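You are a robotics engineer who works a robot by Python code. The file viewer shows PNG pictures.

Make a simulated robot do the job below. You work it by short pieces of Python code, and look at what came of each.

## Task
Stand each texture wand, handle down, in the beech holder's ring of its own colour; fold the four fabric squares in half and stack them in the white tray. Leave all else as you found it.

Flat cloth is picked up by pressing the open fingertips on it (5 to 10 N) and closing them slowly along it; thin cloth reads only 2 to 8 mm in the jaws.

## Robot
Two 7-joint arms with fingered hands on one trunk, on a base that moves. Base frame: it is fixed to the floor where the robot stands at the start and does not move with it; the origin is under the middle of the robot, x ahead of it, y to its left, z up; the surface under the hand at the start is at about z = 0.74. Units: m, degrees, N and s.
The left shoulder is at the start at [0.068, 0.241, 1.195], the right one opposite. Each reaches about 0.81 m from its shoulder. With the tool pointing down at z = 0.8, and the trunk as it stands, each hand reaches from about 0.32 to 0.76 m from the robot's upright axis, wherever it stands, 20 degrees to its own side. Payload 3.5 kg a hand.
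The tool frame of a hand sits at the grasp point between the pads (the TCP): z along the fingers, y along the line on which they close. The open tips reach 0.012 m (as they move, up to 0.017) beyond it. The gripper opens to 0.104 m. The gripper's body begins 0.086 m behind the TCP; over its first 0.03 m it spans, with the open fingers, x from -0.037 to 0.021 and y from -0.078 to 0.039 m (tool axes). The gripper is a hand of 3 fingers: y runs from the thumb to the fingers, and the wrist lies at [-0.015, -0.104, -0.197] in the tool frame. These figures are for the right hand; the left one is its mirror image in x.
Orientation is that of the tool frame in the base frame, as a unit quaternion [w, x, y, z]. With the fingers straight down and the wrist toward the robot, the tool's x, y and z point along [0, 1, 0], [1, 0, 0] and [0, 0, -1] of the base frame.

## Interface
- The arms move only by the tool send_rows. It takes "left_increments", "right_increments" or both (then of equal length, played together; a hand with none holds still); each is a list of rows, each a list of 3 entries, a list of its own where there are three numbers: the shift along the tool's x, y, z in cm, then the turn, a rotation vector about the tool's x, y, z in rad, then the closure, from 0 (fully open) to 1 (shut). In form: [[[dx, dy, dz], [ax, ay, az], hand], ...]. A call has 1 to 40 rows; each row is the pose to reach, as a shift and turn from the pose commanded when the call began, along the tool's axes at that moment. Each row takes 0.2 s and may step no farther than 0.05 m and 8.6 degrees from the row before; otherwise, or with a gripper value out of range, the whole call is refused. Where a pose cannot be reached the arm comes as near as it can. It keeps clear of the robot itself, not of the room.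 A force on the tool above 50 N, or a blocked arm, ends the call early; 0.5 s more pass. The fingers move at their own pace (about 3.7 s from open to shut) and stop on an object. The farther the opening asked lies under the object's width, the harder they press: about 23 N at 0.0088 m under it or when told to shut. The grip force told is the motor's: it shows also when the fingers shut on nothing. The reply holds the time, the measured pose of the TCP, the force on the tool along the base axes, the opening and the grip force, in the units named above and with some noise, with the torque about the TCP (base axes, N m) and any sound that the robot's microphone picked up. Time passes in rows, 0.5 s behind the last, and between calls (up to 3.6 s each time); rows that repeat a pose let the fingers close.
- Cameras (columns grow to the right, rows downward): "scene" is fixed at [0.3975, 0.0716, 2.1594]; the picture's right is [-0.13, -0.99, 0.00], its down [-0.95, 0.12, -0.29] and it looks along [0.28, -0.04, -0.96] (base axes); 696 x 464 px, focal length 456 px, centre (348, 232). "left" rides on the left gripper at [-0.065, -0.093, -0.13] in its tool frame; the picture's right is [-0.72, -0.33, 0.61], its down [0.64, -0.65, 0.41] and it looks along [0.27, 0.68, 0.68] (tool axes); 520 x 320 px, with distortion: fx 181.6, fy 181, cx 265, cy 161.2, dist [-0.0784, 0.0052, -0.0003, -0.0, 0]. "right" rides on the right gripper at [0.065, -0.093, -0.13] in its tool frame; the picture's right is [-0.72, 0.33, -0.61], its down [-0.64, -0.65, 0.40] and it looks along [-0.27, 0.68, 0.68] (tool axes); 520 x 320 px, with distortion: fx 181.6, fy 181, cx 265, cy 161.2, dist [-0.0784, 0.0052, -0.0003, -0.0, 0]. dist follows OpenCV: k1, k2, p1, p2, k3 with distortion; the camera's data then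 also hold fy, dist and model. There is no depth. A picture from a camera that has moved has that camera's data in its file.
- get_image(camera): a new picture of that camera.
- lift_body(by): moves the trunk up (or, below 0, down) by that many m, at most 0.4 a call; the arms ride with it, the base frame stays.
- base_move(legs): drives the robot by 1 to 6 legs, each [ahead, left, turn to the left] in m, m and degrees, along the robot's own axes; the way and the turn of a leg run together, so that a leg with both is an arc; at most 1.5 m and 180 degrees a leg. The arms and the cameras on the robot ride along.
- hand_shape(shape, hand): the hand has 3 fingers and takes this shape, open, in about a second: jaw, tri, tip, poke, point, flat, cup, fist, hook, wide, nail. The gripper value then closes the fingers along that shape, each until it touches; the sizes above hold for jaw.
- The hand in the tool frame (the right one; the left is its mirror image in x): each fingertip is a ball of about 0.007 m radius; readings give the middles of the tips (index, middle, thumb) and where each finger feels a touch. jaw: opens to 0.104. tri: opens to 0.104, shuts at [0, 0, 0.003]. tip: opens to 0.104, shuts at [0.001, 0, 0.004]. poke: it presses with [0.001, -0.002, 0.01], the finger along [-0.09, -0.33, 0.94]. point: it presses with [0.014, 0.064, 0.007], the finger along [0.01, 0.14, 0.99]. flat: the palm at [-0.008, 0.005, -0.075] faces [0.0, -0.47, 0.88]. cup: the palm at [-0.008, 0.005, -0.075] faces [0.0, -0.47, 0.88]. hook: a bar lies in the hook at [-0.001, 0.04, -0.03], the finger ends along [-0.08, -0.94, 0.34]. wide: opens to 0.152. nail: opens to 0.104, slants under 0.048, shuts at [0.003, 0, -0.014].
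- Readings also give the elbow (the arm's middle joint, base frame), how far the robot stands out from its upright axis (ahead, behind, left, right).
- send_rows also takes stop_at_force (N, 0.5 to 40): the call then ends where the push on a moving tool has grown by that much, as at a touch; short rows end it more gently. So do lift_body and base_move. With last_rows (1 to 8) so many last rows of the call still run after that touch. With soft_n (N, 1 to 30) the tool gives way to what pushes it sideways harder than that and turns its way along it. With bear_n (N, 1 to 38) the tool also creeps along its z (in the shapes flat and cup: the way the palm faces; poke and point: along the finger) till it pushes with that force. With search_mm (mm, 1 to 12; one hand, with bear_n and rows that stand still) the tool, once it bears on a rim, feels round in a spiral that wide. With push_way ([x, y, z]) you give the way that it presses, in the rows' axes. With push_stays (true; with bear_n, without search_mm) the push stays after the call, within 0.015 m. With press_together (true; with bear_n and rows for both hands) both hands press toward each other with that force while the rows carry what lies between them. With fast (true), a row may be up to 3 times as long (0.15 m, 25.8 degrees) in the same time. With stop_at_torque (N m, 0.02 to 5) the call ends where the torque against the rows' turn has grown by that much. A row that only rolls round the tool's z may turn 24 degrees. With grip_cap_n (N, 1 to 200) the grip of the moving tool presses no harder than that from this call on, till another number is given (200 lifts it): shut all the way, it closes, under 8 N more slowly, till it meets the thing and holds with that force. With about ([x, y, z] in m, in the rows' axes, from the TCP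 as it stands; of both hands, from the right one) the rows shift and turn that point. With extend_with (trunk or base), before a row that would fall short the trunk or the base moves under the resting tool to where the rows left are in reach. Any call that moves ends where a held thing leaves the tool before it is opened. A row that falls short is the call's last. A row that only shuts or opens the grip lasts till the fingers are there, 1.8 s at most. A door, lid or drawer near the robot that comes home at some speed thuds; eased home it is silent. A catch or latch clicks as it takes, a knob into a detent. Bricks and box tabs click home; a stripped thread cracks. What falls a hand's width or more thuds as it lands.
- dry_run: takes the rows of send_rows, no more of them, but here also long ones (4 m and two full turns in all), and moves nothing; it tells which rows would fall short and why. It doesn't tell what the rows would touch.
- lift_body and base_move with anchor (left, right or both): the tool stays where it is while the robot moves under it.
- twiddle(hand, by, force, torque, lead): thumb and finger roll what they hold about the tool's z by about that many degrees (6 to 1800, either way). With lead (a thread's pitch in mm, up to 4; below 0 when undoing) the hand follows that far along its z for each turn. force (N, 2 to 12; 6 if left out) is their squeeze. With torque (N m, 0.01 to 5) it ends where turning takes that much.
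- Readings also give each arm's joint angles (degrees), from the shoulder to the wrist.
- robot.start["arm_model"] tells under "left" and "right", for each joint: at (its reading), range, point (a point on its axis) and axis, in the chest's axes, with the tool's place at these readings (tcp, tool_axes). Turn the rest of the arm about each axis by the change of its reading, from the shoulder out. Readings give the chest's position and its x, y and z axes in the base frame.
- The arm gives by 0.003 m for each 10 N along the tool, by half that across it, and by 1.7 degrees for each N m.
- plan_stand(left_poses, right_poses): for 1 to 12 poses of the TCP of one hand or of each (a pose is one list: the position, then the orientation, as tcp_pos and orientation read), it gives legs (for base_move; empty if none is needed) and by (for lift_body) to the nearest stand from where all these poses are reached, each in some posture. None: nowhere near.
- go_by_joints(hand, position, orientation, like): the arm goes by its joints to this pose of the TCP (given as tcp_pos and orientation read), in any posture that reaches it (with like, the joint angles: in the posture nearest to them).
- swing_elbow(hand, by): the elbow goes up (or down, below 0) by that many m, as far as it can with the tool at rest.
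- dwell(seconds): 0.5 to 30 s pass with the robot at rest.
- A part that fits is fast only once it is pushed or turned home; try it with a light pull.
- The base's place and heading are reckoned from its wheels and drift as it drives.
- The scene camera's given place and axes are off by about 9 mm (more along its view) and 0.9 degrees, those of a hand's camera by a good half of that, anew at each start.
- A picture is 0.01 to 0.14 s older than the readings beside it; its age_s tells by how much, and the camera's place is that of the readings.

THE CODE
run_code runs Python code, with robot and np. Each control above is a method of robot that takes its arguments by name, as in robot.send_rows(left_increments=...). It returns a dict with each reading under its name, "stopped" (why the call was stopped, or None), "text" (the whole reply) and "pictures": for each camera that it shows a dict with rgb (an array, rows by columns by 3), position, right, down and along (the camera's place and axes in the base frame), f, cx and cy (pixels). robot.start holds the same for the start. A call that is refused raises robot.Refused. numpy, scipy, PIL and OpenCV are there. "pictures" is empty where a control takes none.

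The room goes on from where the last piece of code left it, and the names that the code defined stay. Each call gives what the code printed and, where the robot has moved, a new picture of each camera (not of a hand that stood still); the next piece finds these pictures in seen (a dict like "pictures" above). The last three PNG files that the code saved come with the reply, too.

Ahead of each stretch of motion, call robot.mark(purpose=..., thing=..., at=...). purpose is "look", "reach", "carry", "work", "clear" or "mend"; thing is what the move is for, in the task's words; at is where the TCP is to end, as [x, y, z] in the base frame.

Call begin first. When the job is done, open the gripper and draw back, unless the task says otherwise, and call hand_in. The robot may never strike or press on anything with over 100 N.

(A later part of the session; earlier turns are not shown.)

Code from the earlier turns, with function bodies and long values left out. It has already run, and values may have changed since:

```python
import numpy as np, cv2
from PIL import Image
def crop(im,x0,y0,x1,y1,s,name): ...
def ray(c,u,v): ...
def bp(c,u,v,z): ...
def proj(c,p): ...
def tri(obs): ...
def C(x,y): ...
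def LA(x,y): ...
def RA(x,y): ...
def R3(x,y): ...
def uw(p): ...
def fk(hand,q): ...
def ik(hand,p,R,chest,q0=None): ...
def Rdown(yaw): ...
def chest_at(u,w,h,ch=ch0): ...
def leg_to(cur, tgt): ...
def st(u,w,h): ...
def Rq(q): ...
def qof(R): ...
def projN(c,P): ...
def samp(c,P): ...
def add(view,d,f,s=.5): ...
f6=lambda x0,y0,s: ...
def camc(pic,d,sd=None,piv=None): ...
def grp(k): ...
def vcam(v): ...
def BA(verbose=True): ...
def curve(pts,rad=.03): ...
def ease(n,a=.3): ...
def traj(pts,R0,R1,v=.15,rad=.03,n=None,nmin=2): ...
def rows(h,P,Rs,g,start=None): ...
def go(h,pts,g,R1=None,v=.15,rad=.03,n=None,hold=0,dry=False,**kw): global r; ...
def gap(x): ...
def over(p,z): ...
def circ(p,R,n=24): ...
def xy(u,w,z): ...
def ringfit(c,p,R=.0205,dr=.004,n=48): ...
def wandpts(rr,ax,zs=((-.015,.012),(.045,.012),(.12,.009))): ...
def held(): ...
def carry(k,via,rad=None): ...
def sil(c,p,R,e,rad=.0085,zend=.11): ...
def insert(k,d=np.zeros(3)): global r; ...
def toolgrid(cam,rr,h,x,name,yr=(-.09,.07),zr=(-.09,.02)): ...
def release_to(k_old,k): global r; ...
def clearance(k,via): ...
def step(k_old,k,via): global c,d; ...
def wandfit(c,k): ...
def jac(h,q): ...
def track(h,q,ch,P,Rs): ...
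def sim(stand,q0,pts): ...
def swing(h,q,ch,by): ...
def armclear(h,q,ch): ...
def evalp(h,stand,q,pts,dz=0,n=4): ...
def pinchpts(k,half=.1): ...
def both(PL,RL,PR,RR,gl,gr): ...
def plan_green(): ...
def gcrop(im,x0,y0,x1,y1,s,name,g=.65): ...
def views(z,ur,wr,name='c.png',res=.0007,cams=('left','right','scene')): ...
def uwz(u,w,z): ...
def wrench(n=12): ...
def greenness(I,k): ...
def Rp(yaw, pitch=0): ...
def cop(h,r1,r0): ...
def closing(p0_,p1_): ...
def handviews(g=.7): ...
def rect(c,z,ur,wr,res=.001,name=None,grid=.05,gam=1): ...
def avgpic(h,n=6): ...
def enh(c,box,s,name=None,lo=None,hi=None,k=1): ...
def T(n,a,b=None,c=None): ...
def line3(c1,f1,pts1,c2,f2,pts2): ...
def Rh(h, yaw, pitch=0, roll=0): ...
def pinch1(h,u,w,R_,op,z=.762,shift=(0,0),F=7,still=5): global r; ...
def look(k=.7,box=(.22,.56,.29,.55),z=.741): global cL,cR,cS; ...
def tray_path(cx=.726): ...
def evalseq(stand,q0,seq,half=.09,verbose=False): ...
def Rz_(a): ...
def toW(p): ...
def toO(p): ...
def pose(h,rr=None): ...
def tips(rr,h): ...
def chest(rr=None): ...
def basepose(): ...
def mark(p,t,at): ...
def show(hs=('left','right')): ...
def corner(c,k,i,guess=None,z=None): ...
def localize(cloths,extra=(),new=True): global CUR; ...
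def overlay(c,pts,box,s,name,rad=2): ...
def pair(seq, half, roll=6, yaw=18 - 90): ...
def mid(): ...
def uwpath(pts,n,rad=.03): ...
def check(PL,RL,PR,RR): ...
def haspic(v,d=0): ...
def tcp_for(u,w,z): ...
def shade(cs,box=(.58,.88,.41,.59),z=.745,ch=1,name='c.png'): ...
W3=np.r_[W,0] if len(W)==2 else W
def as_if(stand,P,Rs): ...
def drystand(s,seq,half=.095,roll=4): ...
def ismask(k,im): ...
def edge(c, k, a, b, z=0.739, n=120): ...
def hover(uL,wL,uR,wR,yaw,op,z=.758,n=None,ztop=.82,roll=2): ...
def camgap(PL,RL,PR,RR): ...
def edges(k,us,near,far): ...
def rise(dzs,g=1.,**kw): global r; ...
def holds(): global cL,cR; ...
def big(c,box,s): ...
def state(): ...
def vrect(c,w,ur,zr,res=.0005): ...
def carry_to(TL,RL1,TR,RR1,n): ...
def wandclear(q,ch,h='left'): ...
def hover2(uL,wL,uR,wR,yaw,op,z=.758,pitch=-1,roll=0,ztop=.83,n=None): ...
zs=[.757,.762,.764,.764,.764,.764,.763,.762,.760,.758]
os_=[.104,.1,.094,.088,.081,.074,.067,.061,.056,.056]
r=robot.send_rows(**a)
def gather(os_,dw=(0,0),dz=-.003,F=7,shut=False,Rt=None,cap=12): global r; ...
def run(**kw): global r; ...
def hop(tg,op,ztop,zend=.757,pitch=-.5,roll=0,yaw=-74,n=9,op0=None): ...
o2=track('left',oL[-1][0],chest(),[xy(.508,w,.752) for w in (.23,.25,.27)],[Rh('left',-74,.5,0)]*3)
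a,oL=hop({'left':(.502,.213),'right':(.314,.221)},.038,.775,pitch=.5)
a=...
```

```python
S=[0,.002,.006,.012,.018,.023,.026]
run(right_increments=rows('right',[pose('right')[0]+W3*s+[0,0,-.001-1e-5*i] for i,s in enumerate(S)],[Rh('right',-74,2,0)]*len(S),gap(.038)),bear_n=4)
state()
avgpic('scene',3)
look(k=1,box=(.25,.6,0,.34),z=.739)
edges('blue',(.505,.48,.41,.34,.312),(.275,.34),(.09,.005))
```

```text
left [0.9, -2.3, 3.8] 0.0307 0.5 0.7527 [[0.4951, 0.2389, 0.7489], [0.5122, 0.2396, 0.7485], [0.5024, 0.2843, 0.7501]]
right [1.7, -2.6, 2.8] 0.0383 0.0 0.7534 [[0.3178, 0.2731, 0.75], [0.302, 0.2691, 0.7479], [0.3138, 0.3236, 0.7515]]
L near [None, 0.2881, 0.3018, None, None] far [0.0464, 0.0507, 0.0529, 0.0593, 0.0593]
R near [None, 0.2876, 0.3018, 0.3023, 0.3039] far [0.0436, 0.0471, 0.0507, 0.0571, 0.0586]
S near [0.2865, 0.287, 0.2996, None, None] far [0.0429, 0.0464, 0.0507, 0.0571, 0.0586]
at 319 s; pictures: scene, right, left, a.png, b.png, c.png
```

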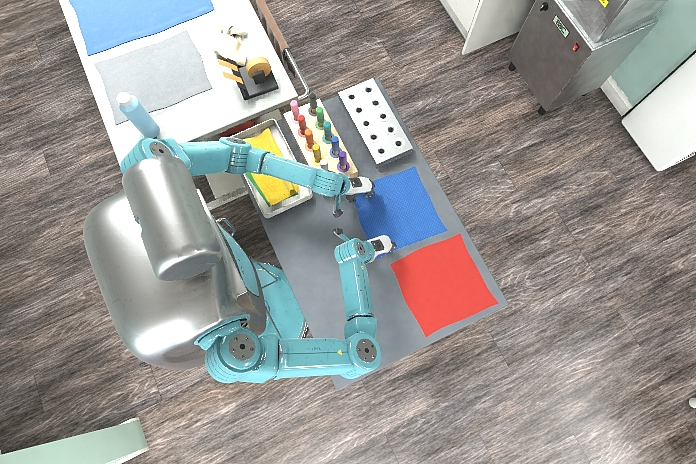

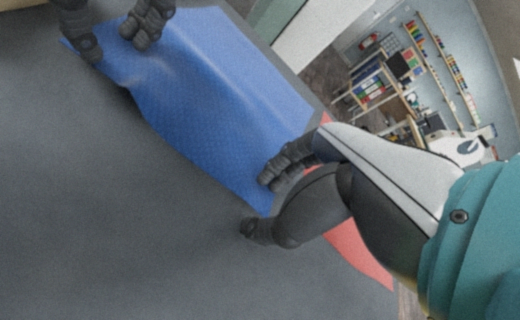

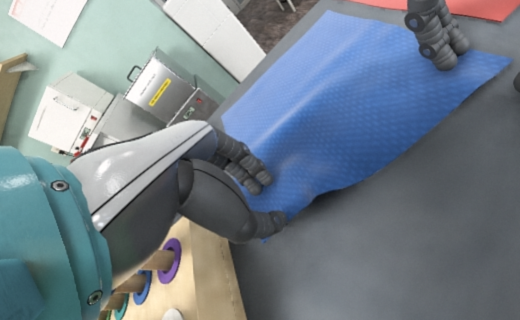

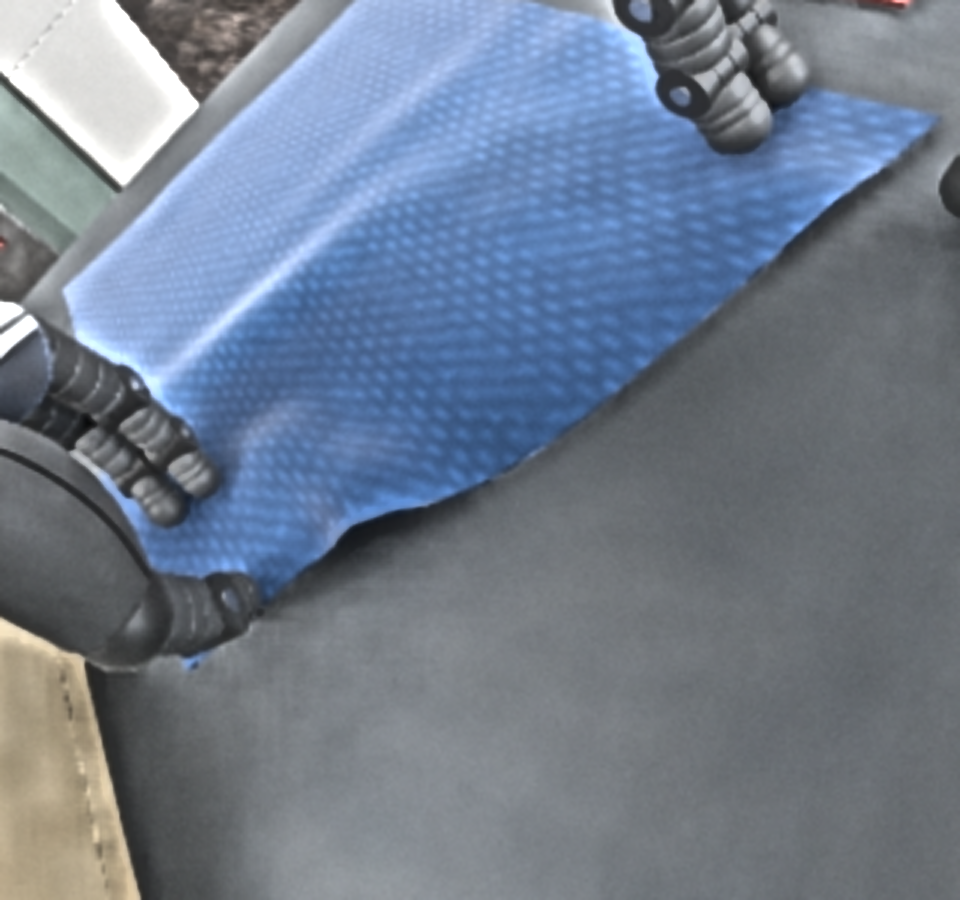

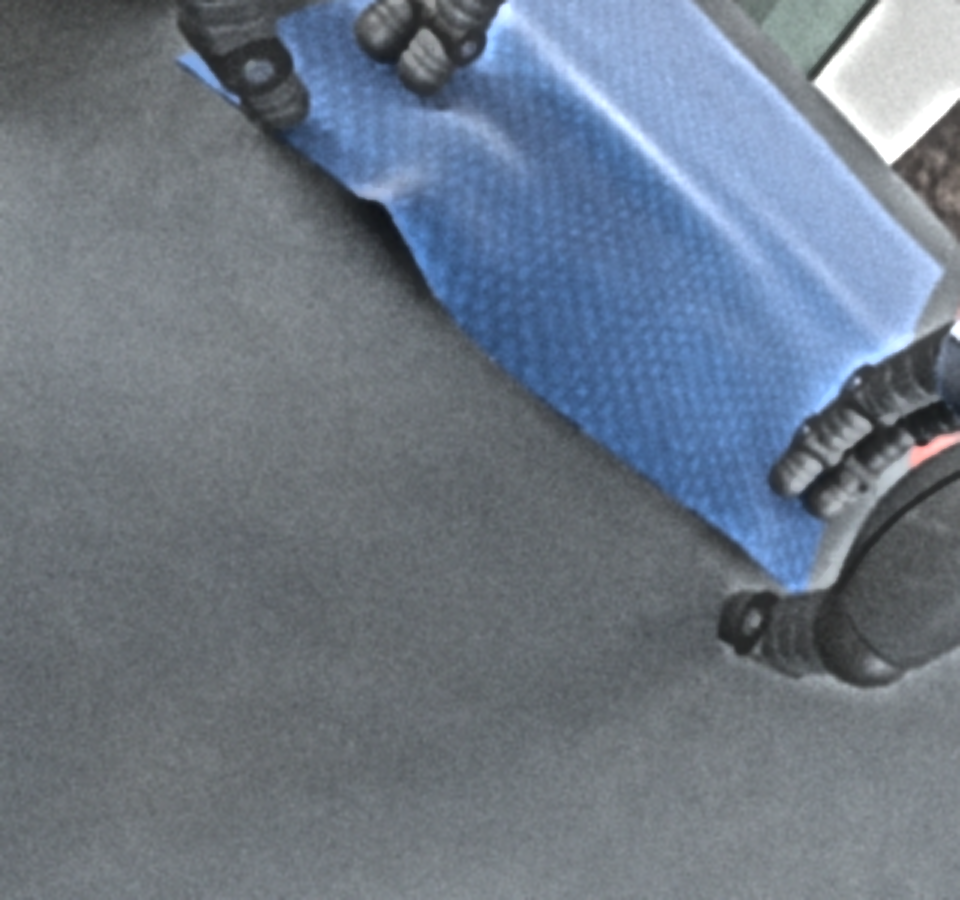

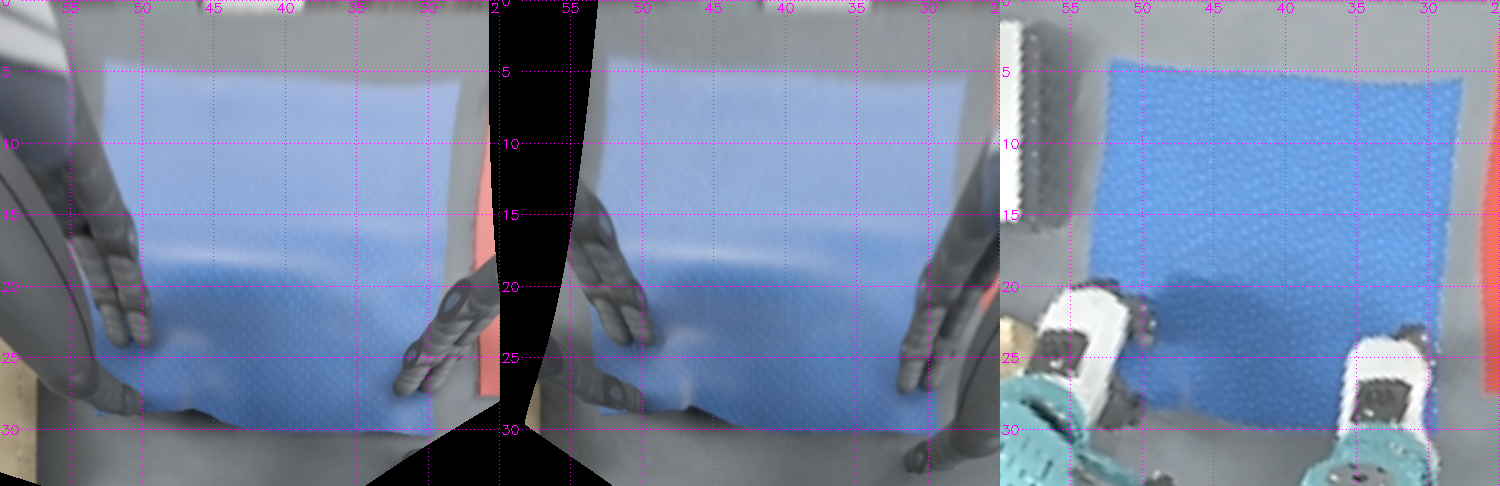

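```python
mark('reach','blue fabric square',xy(.507,.168,.752))
a,oL=hop({'left':(.507,.168),'right':(.315,.180)},.05,.771,zend=.758,pitch=-.5,yaw=-75,n=9)
if run(**a):
    state()
    mark('work','blue fabric square',xy(.507,.168,.751))
    gather([.05]*5+list(np.arange(.0465,.025,-.0035)),F=5,dz=-.004,Rt={h:Rh(h,-75,-.8,0) for h in ('left','right')})
avgpic('scene',4)
look(k=1,box=(.25,.6,0,.34),z=.739)
edges('blue',(.505,.48,.41,.34,.312),(.255,.34),(.10,.005))
```

```text
wands 0.034
left [0.5, -0.8, 0.3] 0.0485 0.1 0.7553 [[0.4995, 0.1393, 0.7513], [0.5164, 0.1364, 0.7508], [0.5091, 0.2027, 0.752]]
right [1.1, -0.3, 0.0] 0.0495 0.1 0.7547 [[0.3191, 0.1494, 0.7509], [0.3024, 0.1498, 0.7505], [0.3158, 0.2144, 0.7519]]
stopped in row 7 (left hand): the held thing left the tool; the commanded pose is now the measured one
left [0.6, -1.6, 3.2] 0.0415 0.1 0.7529 [[0.4989, 0.1409, 0.7488], [0.516, 0.1407, 0.7494], [0.5077, 0.1989, 0.7488]]
right [1.0, 0.7, 2.4] 0.0323 4.1 0.7524 [[0.3207, 0.1602, 0.7488], [0.304, 0.1601, 0.7488], [0.3164, 0.2032, 0.75]]
L near [None, None, None, None, None] far [0.1, 0.0497, 0.0529, 0.0593, 0.0593]
R near [None, None, None, None, None] far [0.0433, 0.0473, 0.0505, 0.0569, 0.0585]
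S near [0.255, 0.2857, 0.255, 0.3129, 0.3314] far [0.0425, 0.0465, 0.0505, 0.0569, 0.0585]
at 323 s; pictures: scene, right, left, a.png, b.png, c.png
```

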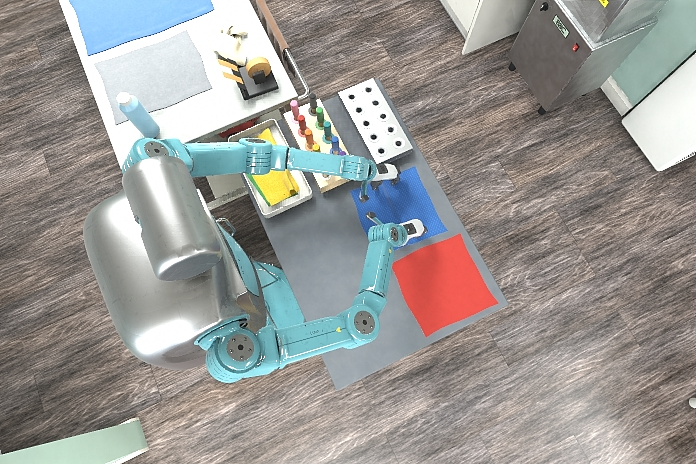

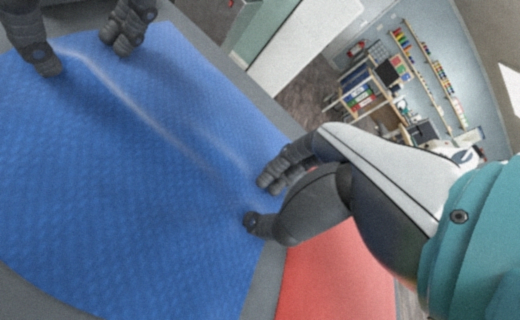

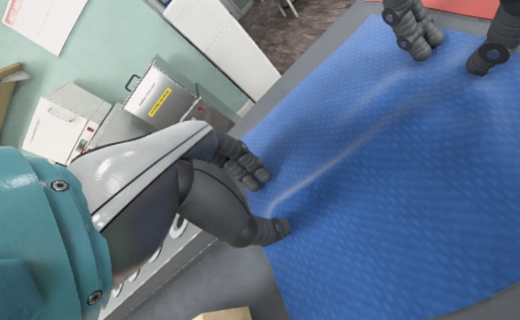

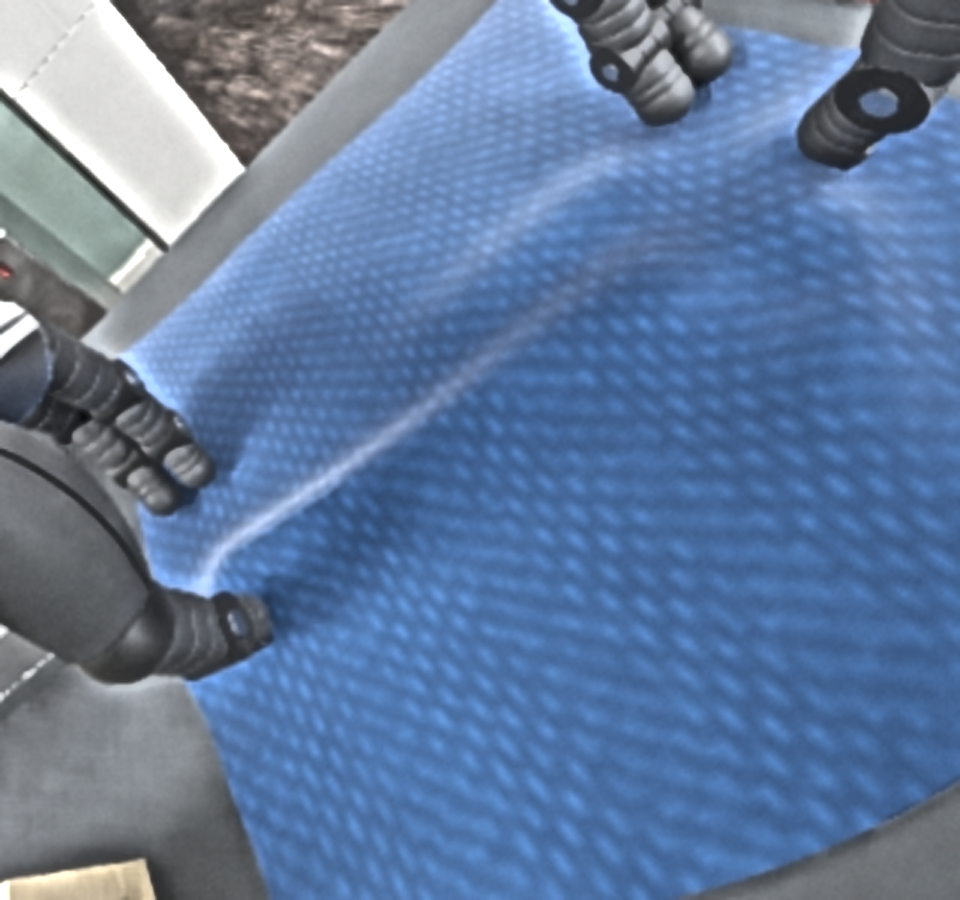

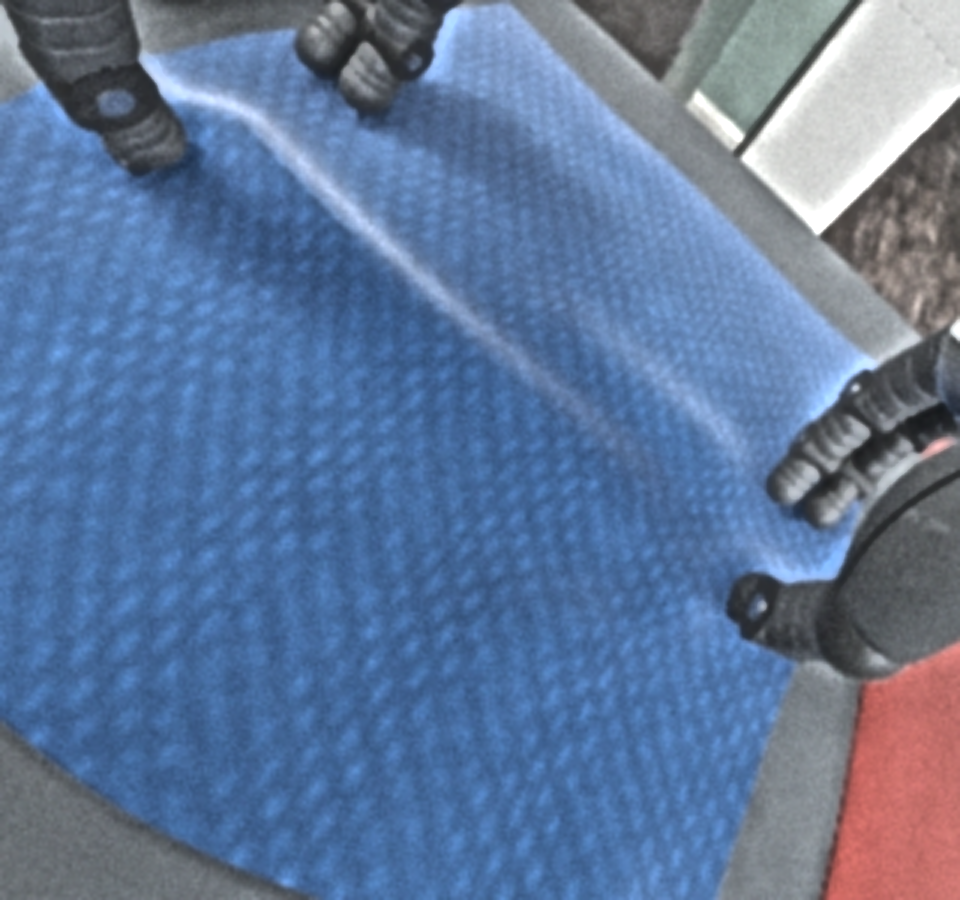

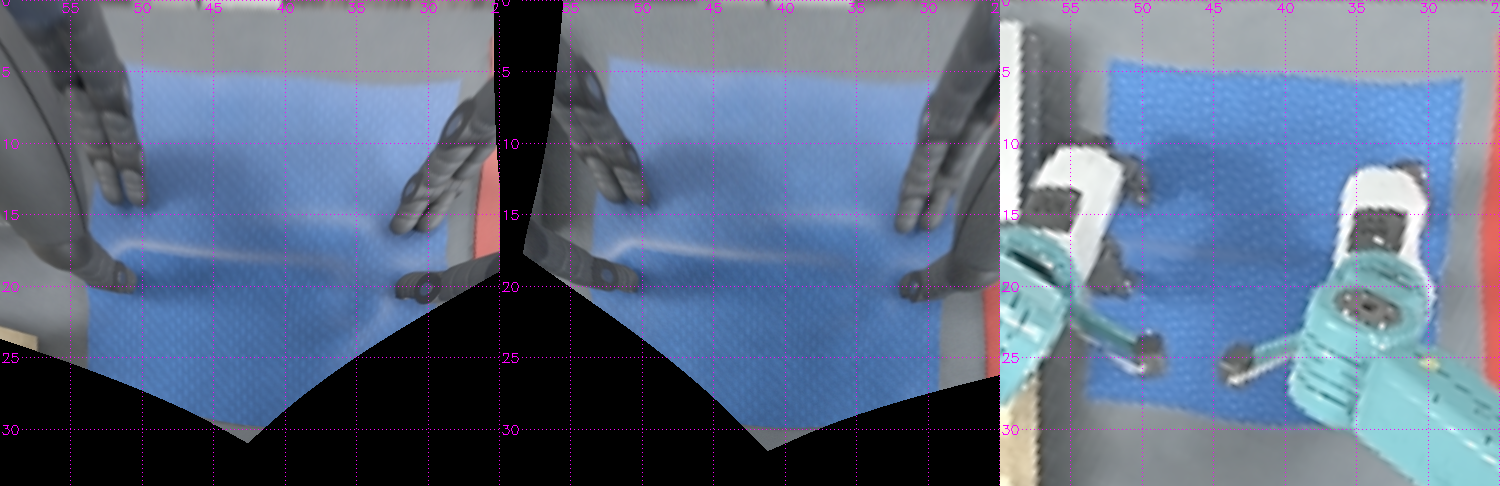

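```python
a={};zs=[.7555,.757,.757,.757,.757,.756]
for h,t in (('left',(.507,.167)),('right',(.315,.178))):
    p0=pose(h)[0];t=xy(*t,0);f=np.clip(ease(6),0,1)
    a[h+'_increments']=rows(h,[np.r_[(p0+(t-p0)*x)[:2],z+.002] for x,z in zip(f,zs)],[Rh(h,-75,-.5,0)]*6,gap(.058))
run(**a);state()
mark('work','blue fabric square',xy(.507,.167,.751))
gather([.058]*6+list(np.arange(.054,.029,-.004)),F=7,dz=-.003,Rt={h:Rh(h,-75,-.5,0) for h in ('left','right')},cap=14)
avgpic('scene',4)
look(k=1,box=(.25,.6,0,.34),z=.739)
edges('blue',(.505,.48,.41,.34,.312),(.255,.34),(.10,.005))
```

```text
left [0.3, -0.3, 0.7] 0.0592 0.1 0.7569 [[0.4992, 0.1316, 0.7526], [0.5162, 0.1312, 0.7531], [0.5091, 0.2056, 0.7537]]
right [0.9, 0.4, -0.4] 0.0566 0.1 0.7576 [[0.3189, 0.1414, 0.7541], [0.3025, 0.1417, 0.7536], [0.3175, 0.2149, 0.7542]]
None
left [1.4, -2.1, 7.5] 0.0296 0.1 0.7521 [[0.4987, 0.1478, 0.7486], [0.5162, 0.1426, 0.7485], [0.5067, 0.1862, 0.7504]]
right [1.3, 1.4, 6.2] 0.0287 1.6 0.7522 [[0.3211, 0.1594, 0.7492], [0.3052, 0.1583, 0.7496], [0.3174, 0.1968, 0.75]]
L near [None, None, None, None, None] far [0.0545, 0.0609, 0.0625, 0.0681, 0.0681]
R near [None, None, None, None, None] far [0.0545, 0.0577, 0.0601, 0.0657, 0.0657]
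S near [0.255, 0.2743, 0.2864, 0.3114, 0.3314] far [0.0545, 0.0577, 0.0601, 0.0657, 0.0657]
at 330 s; pictures: scene, right, left, a.png, b.png, c.png
```

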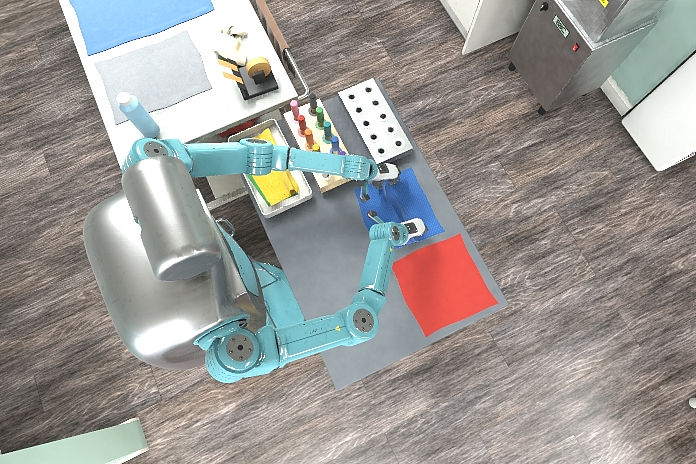

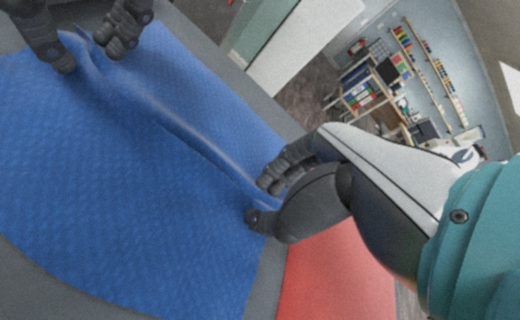

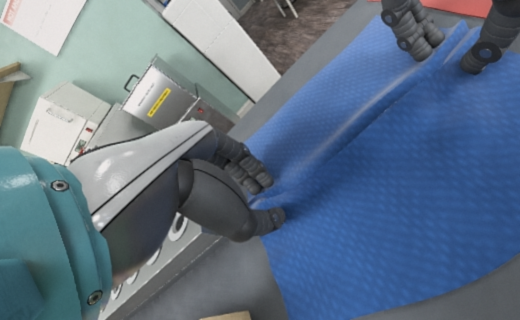

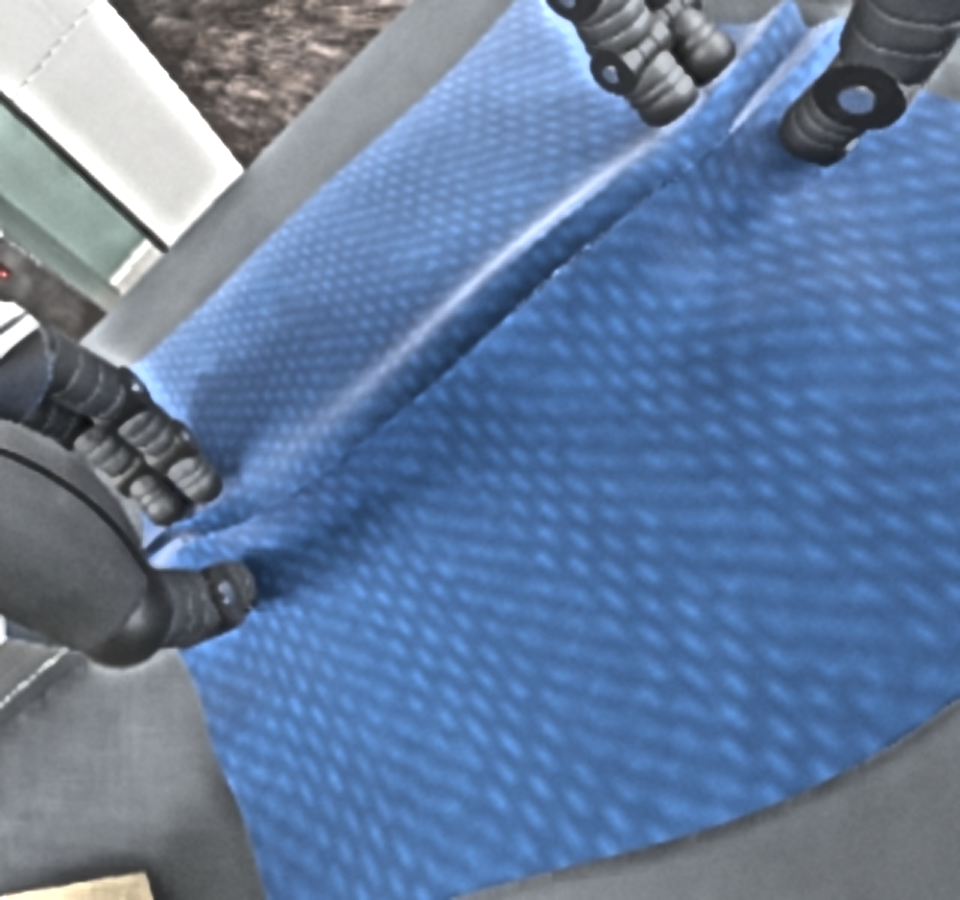

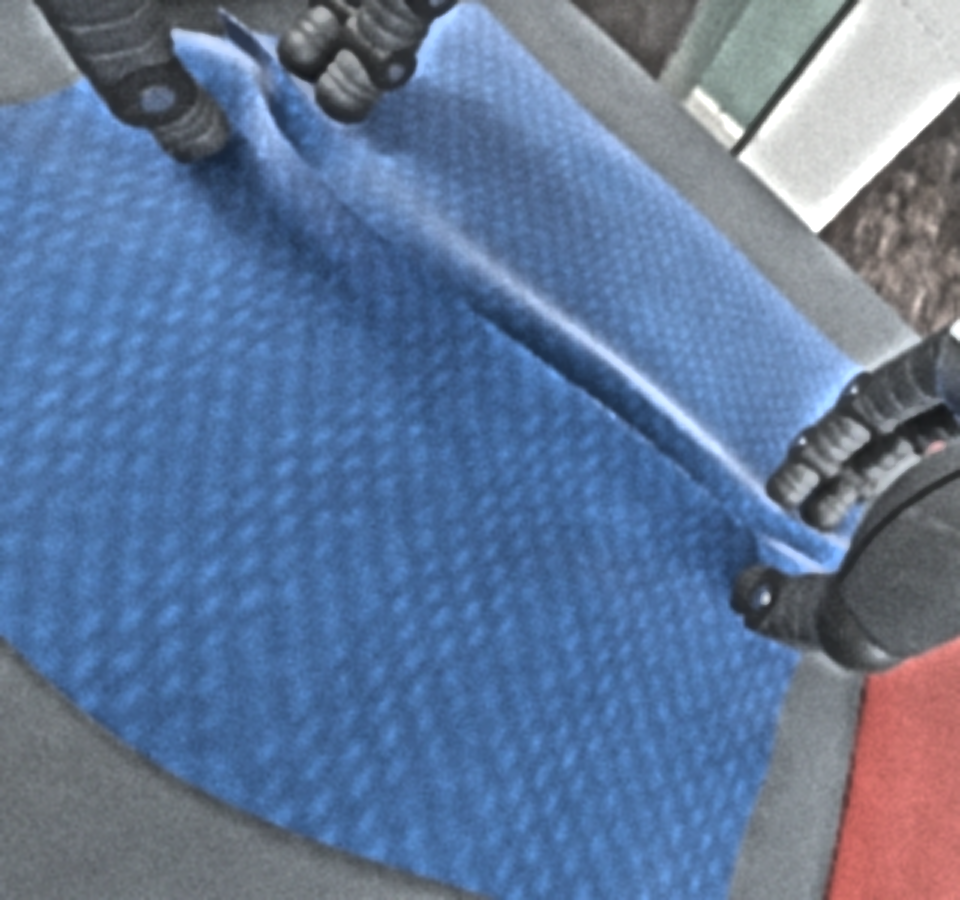

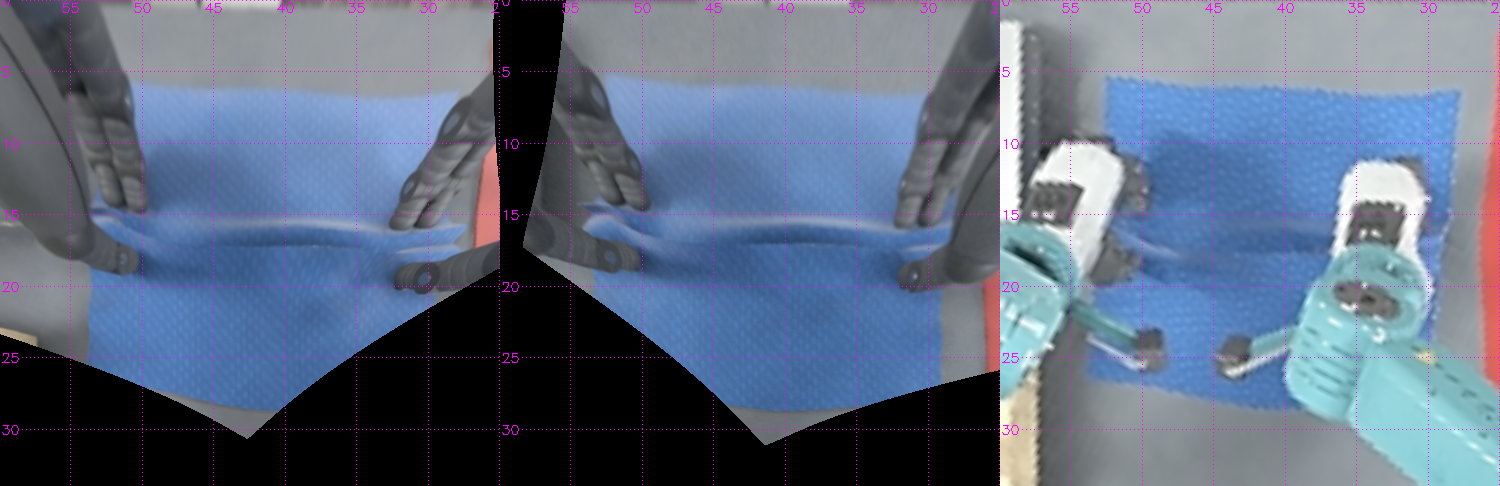

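```python
gather([.029]*2+list(np.arange(.025,.003,-.004)),dz=-.0015,shut=True,F=6,cap=12)
avgpic('scene',3)
holds();Image.open('a.png').save('w.png')
look(k=1,box=(.25,.6,0,.34),z=.739);Image.open('w.png').save('c.png')
edges('blue',(.505,.48,.41,.34,.312),(.245,.34),(.11,.005))
```

```text
None
left [1.3, -2.7, 7.8] 0.0072 11.7 0.7518 [[0.5003, 0.1584, 0.7492], [0.5162, 0.1562, 0.7496], [0.5056, 0.1718, 0.7506]]
right [1.8, -0.1, 6.7] 0.0121 12.0 0.751 [[0.3203, 0.1665, 0.7497], [0.3046, 0.1646, 0.7485], [0.3176, 0.1818, 0.7498]]
L near [None, None, None, None, None] far [0.0703, 0.0747, 0.0747, 0.0782, 0.0765]
R near [None, None, None, None, None] far [0.0703, 0.0729, 0.0729, 0.0774, 0.0756]
S near [None, 0.261, 0.2458, 0.3105, None] far [0.0703, 0.0729, 0.0729, 0.0765, 0.0747]
at 333 s; pictures: scene, right, left, a.png, b.png, c.png
```

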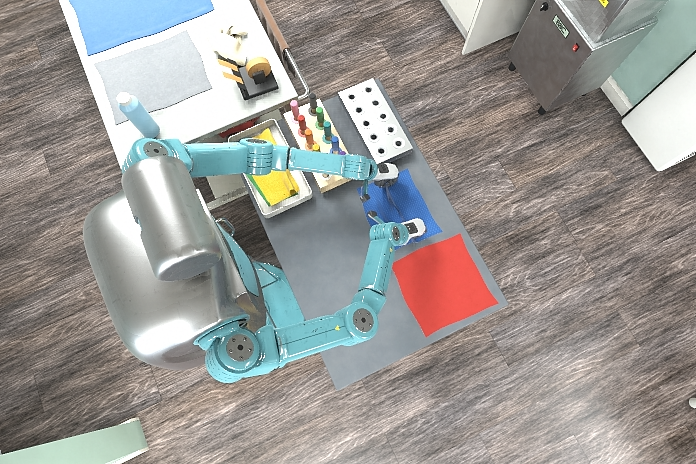

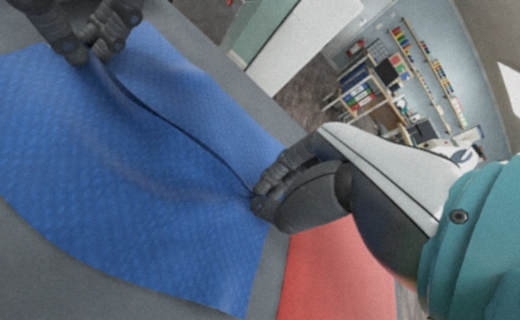

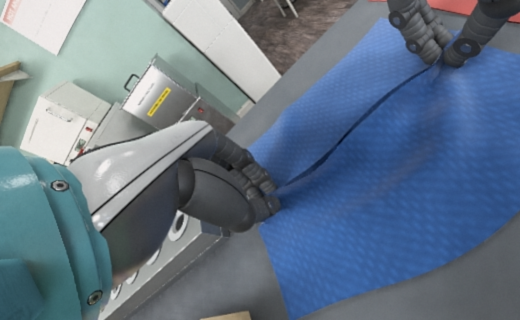

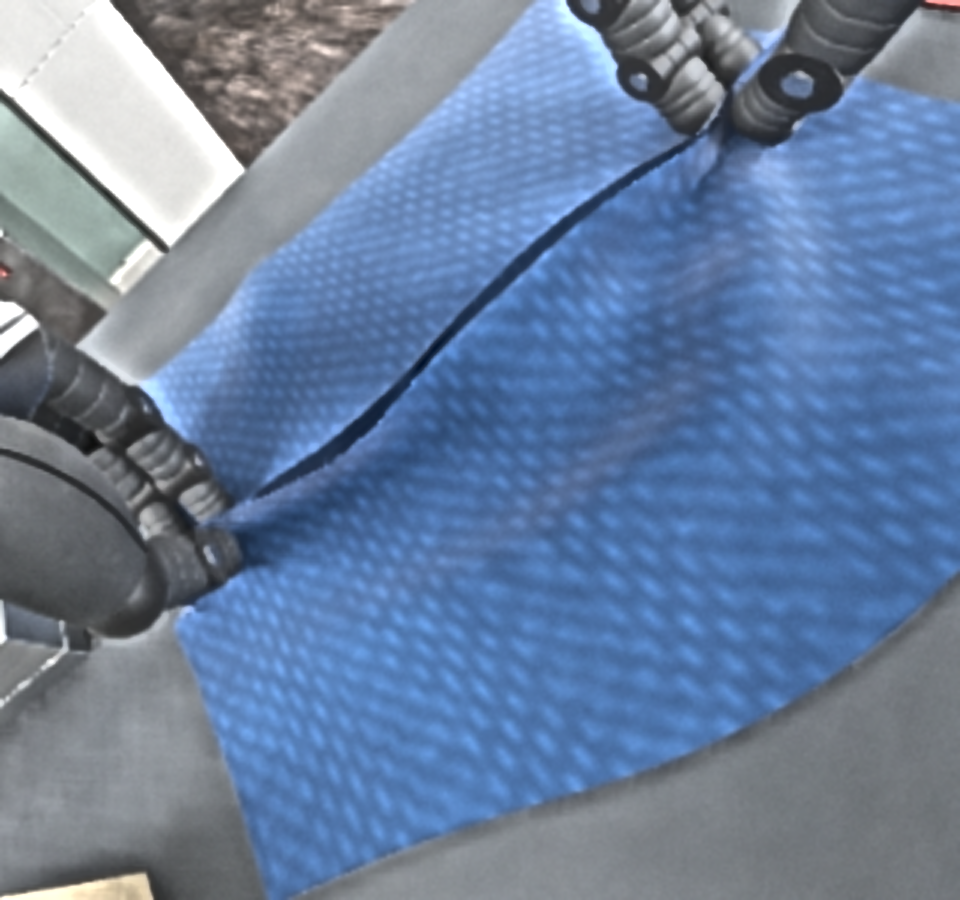

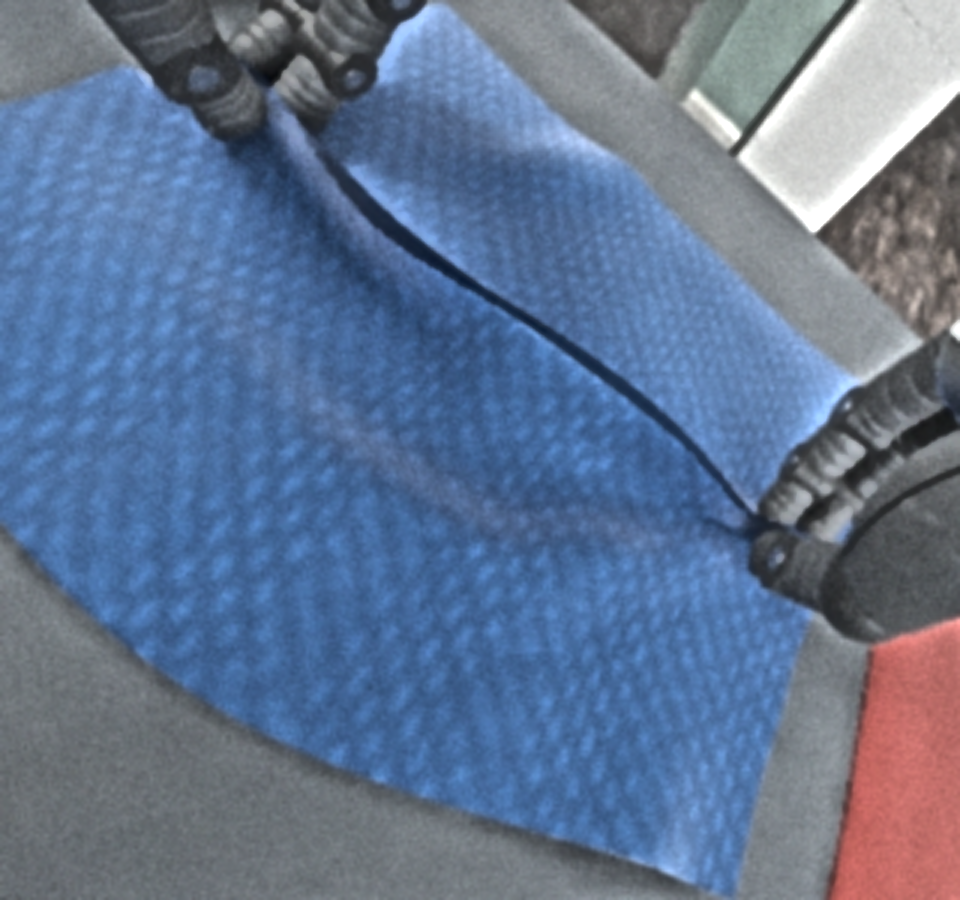

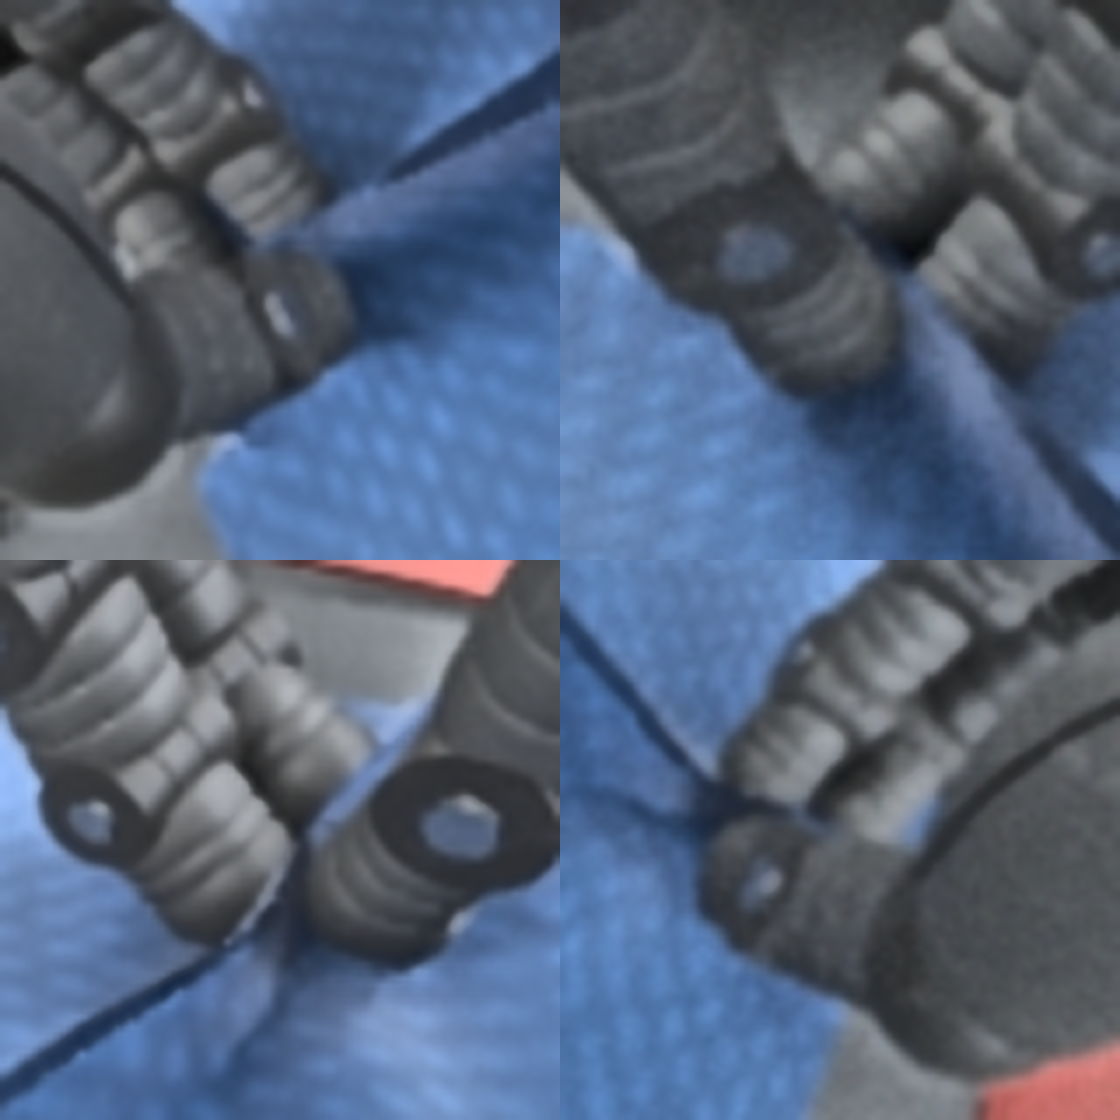

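```python
mark('carry','blue fabric square',xy(.507,.167,.9))
rise([.001,.0025,.0045,.008,.013,.02,.028,.036,.042],grip_cap_n=10)
holds();Image.open('a.png').save('w.png')
look(k=1,box=(.25,.6,0,.34),z=.739);Image.open('w.png').save('c.png')
```

```text
None
left [0.1, -0.3, -0.2] 0.006 9.7 0.789 [[0.5007, 0.1601, 0.7849], [0.5172, 0.1581, 0.7867], [0.506, 0.1732, 0.7871]]
right [0.9, 0.2, -0.4] 0.0089 9.8 0.7897 [[0.3211, 0.1686, 0.786], [0.3045, 0.168, 0.7865], [0.317, 0.183, 0.7886]]
at 336 s; pictures: scene, right, left, a.png, b.png, c.png
```

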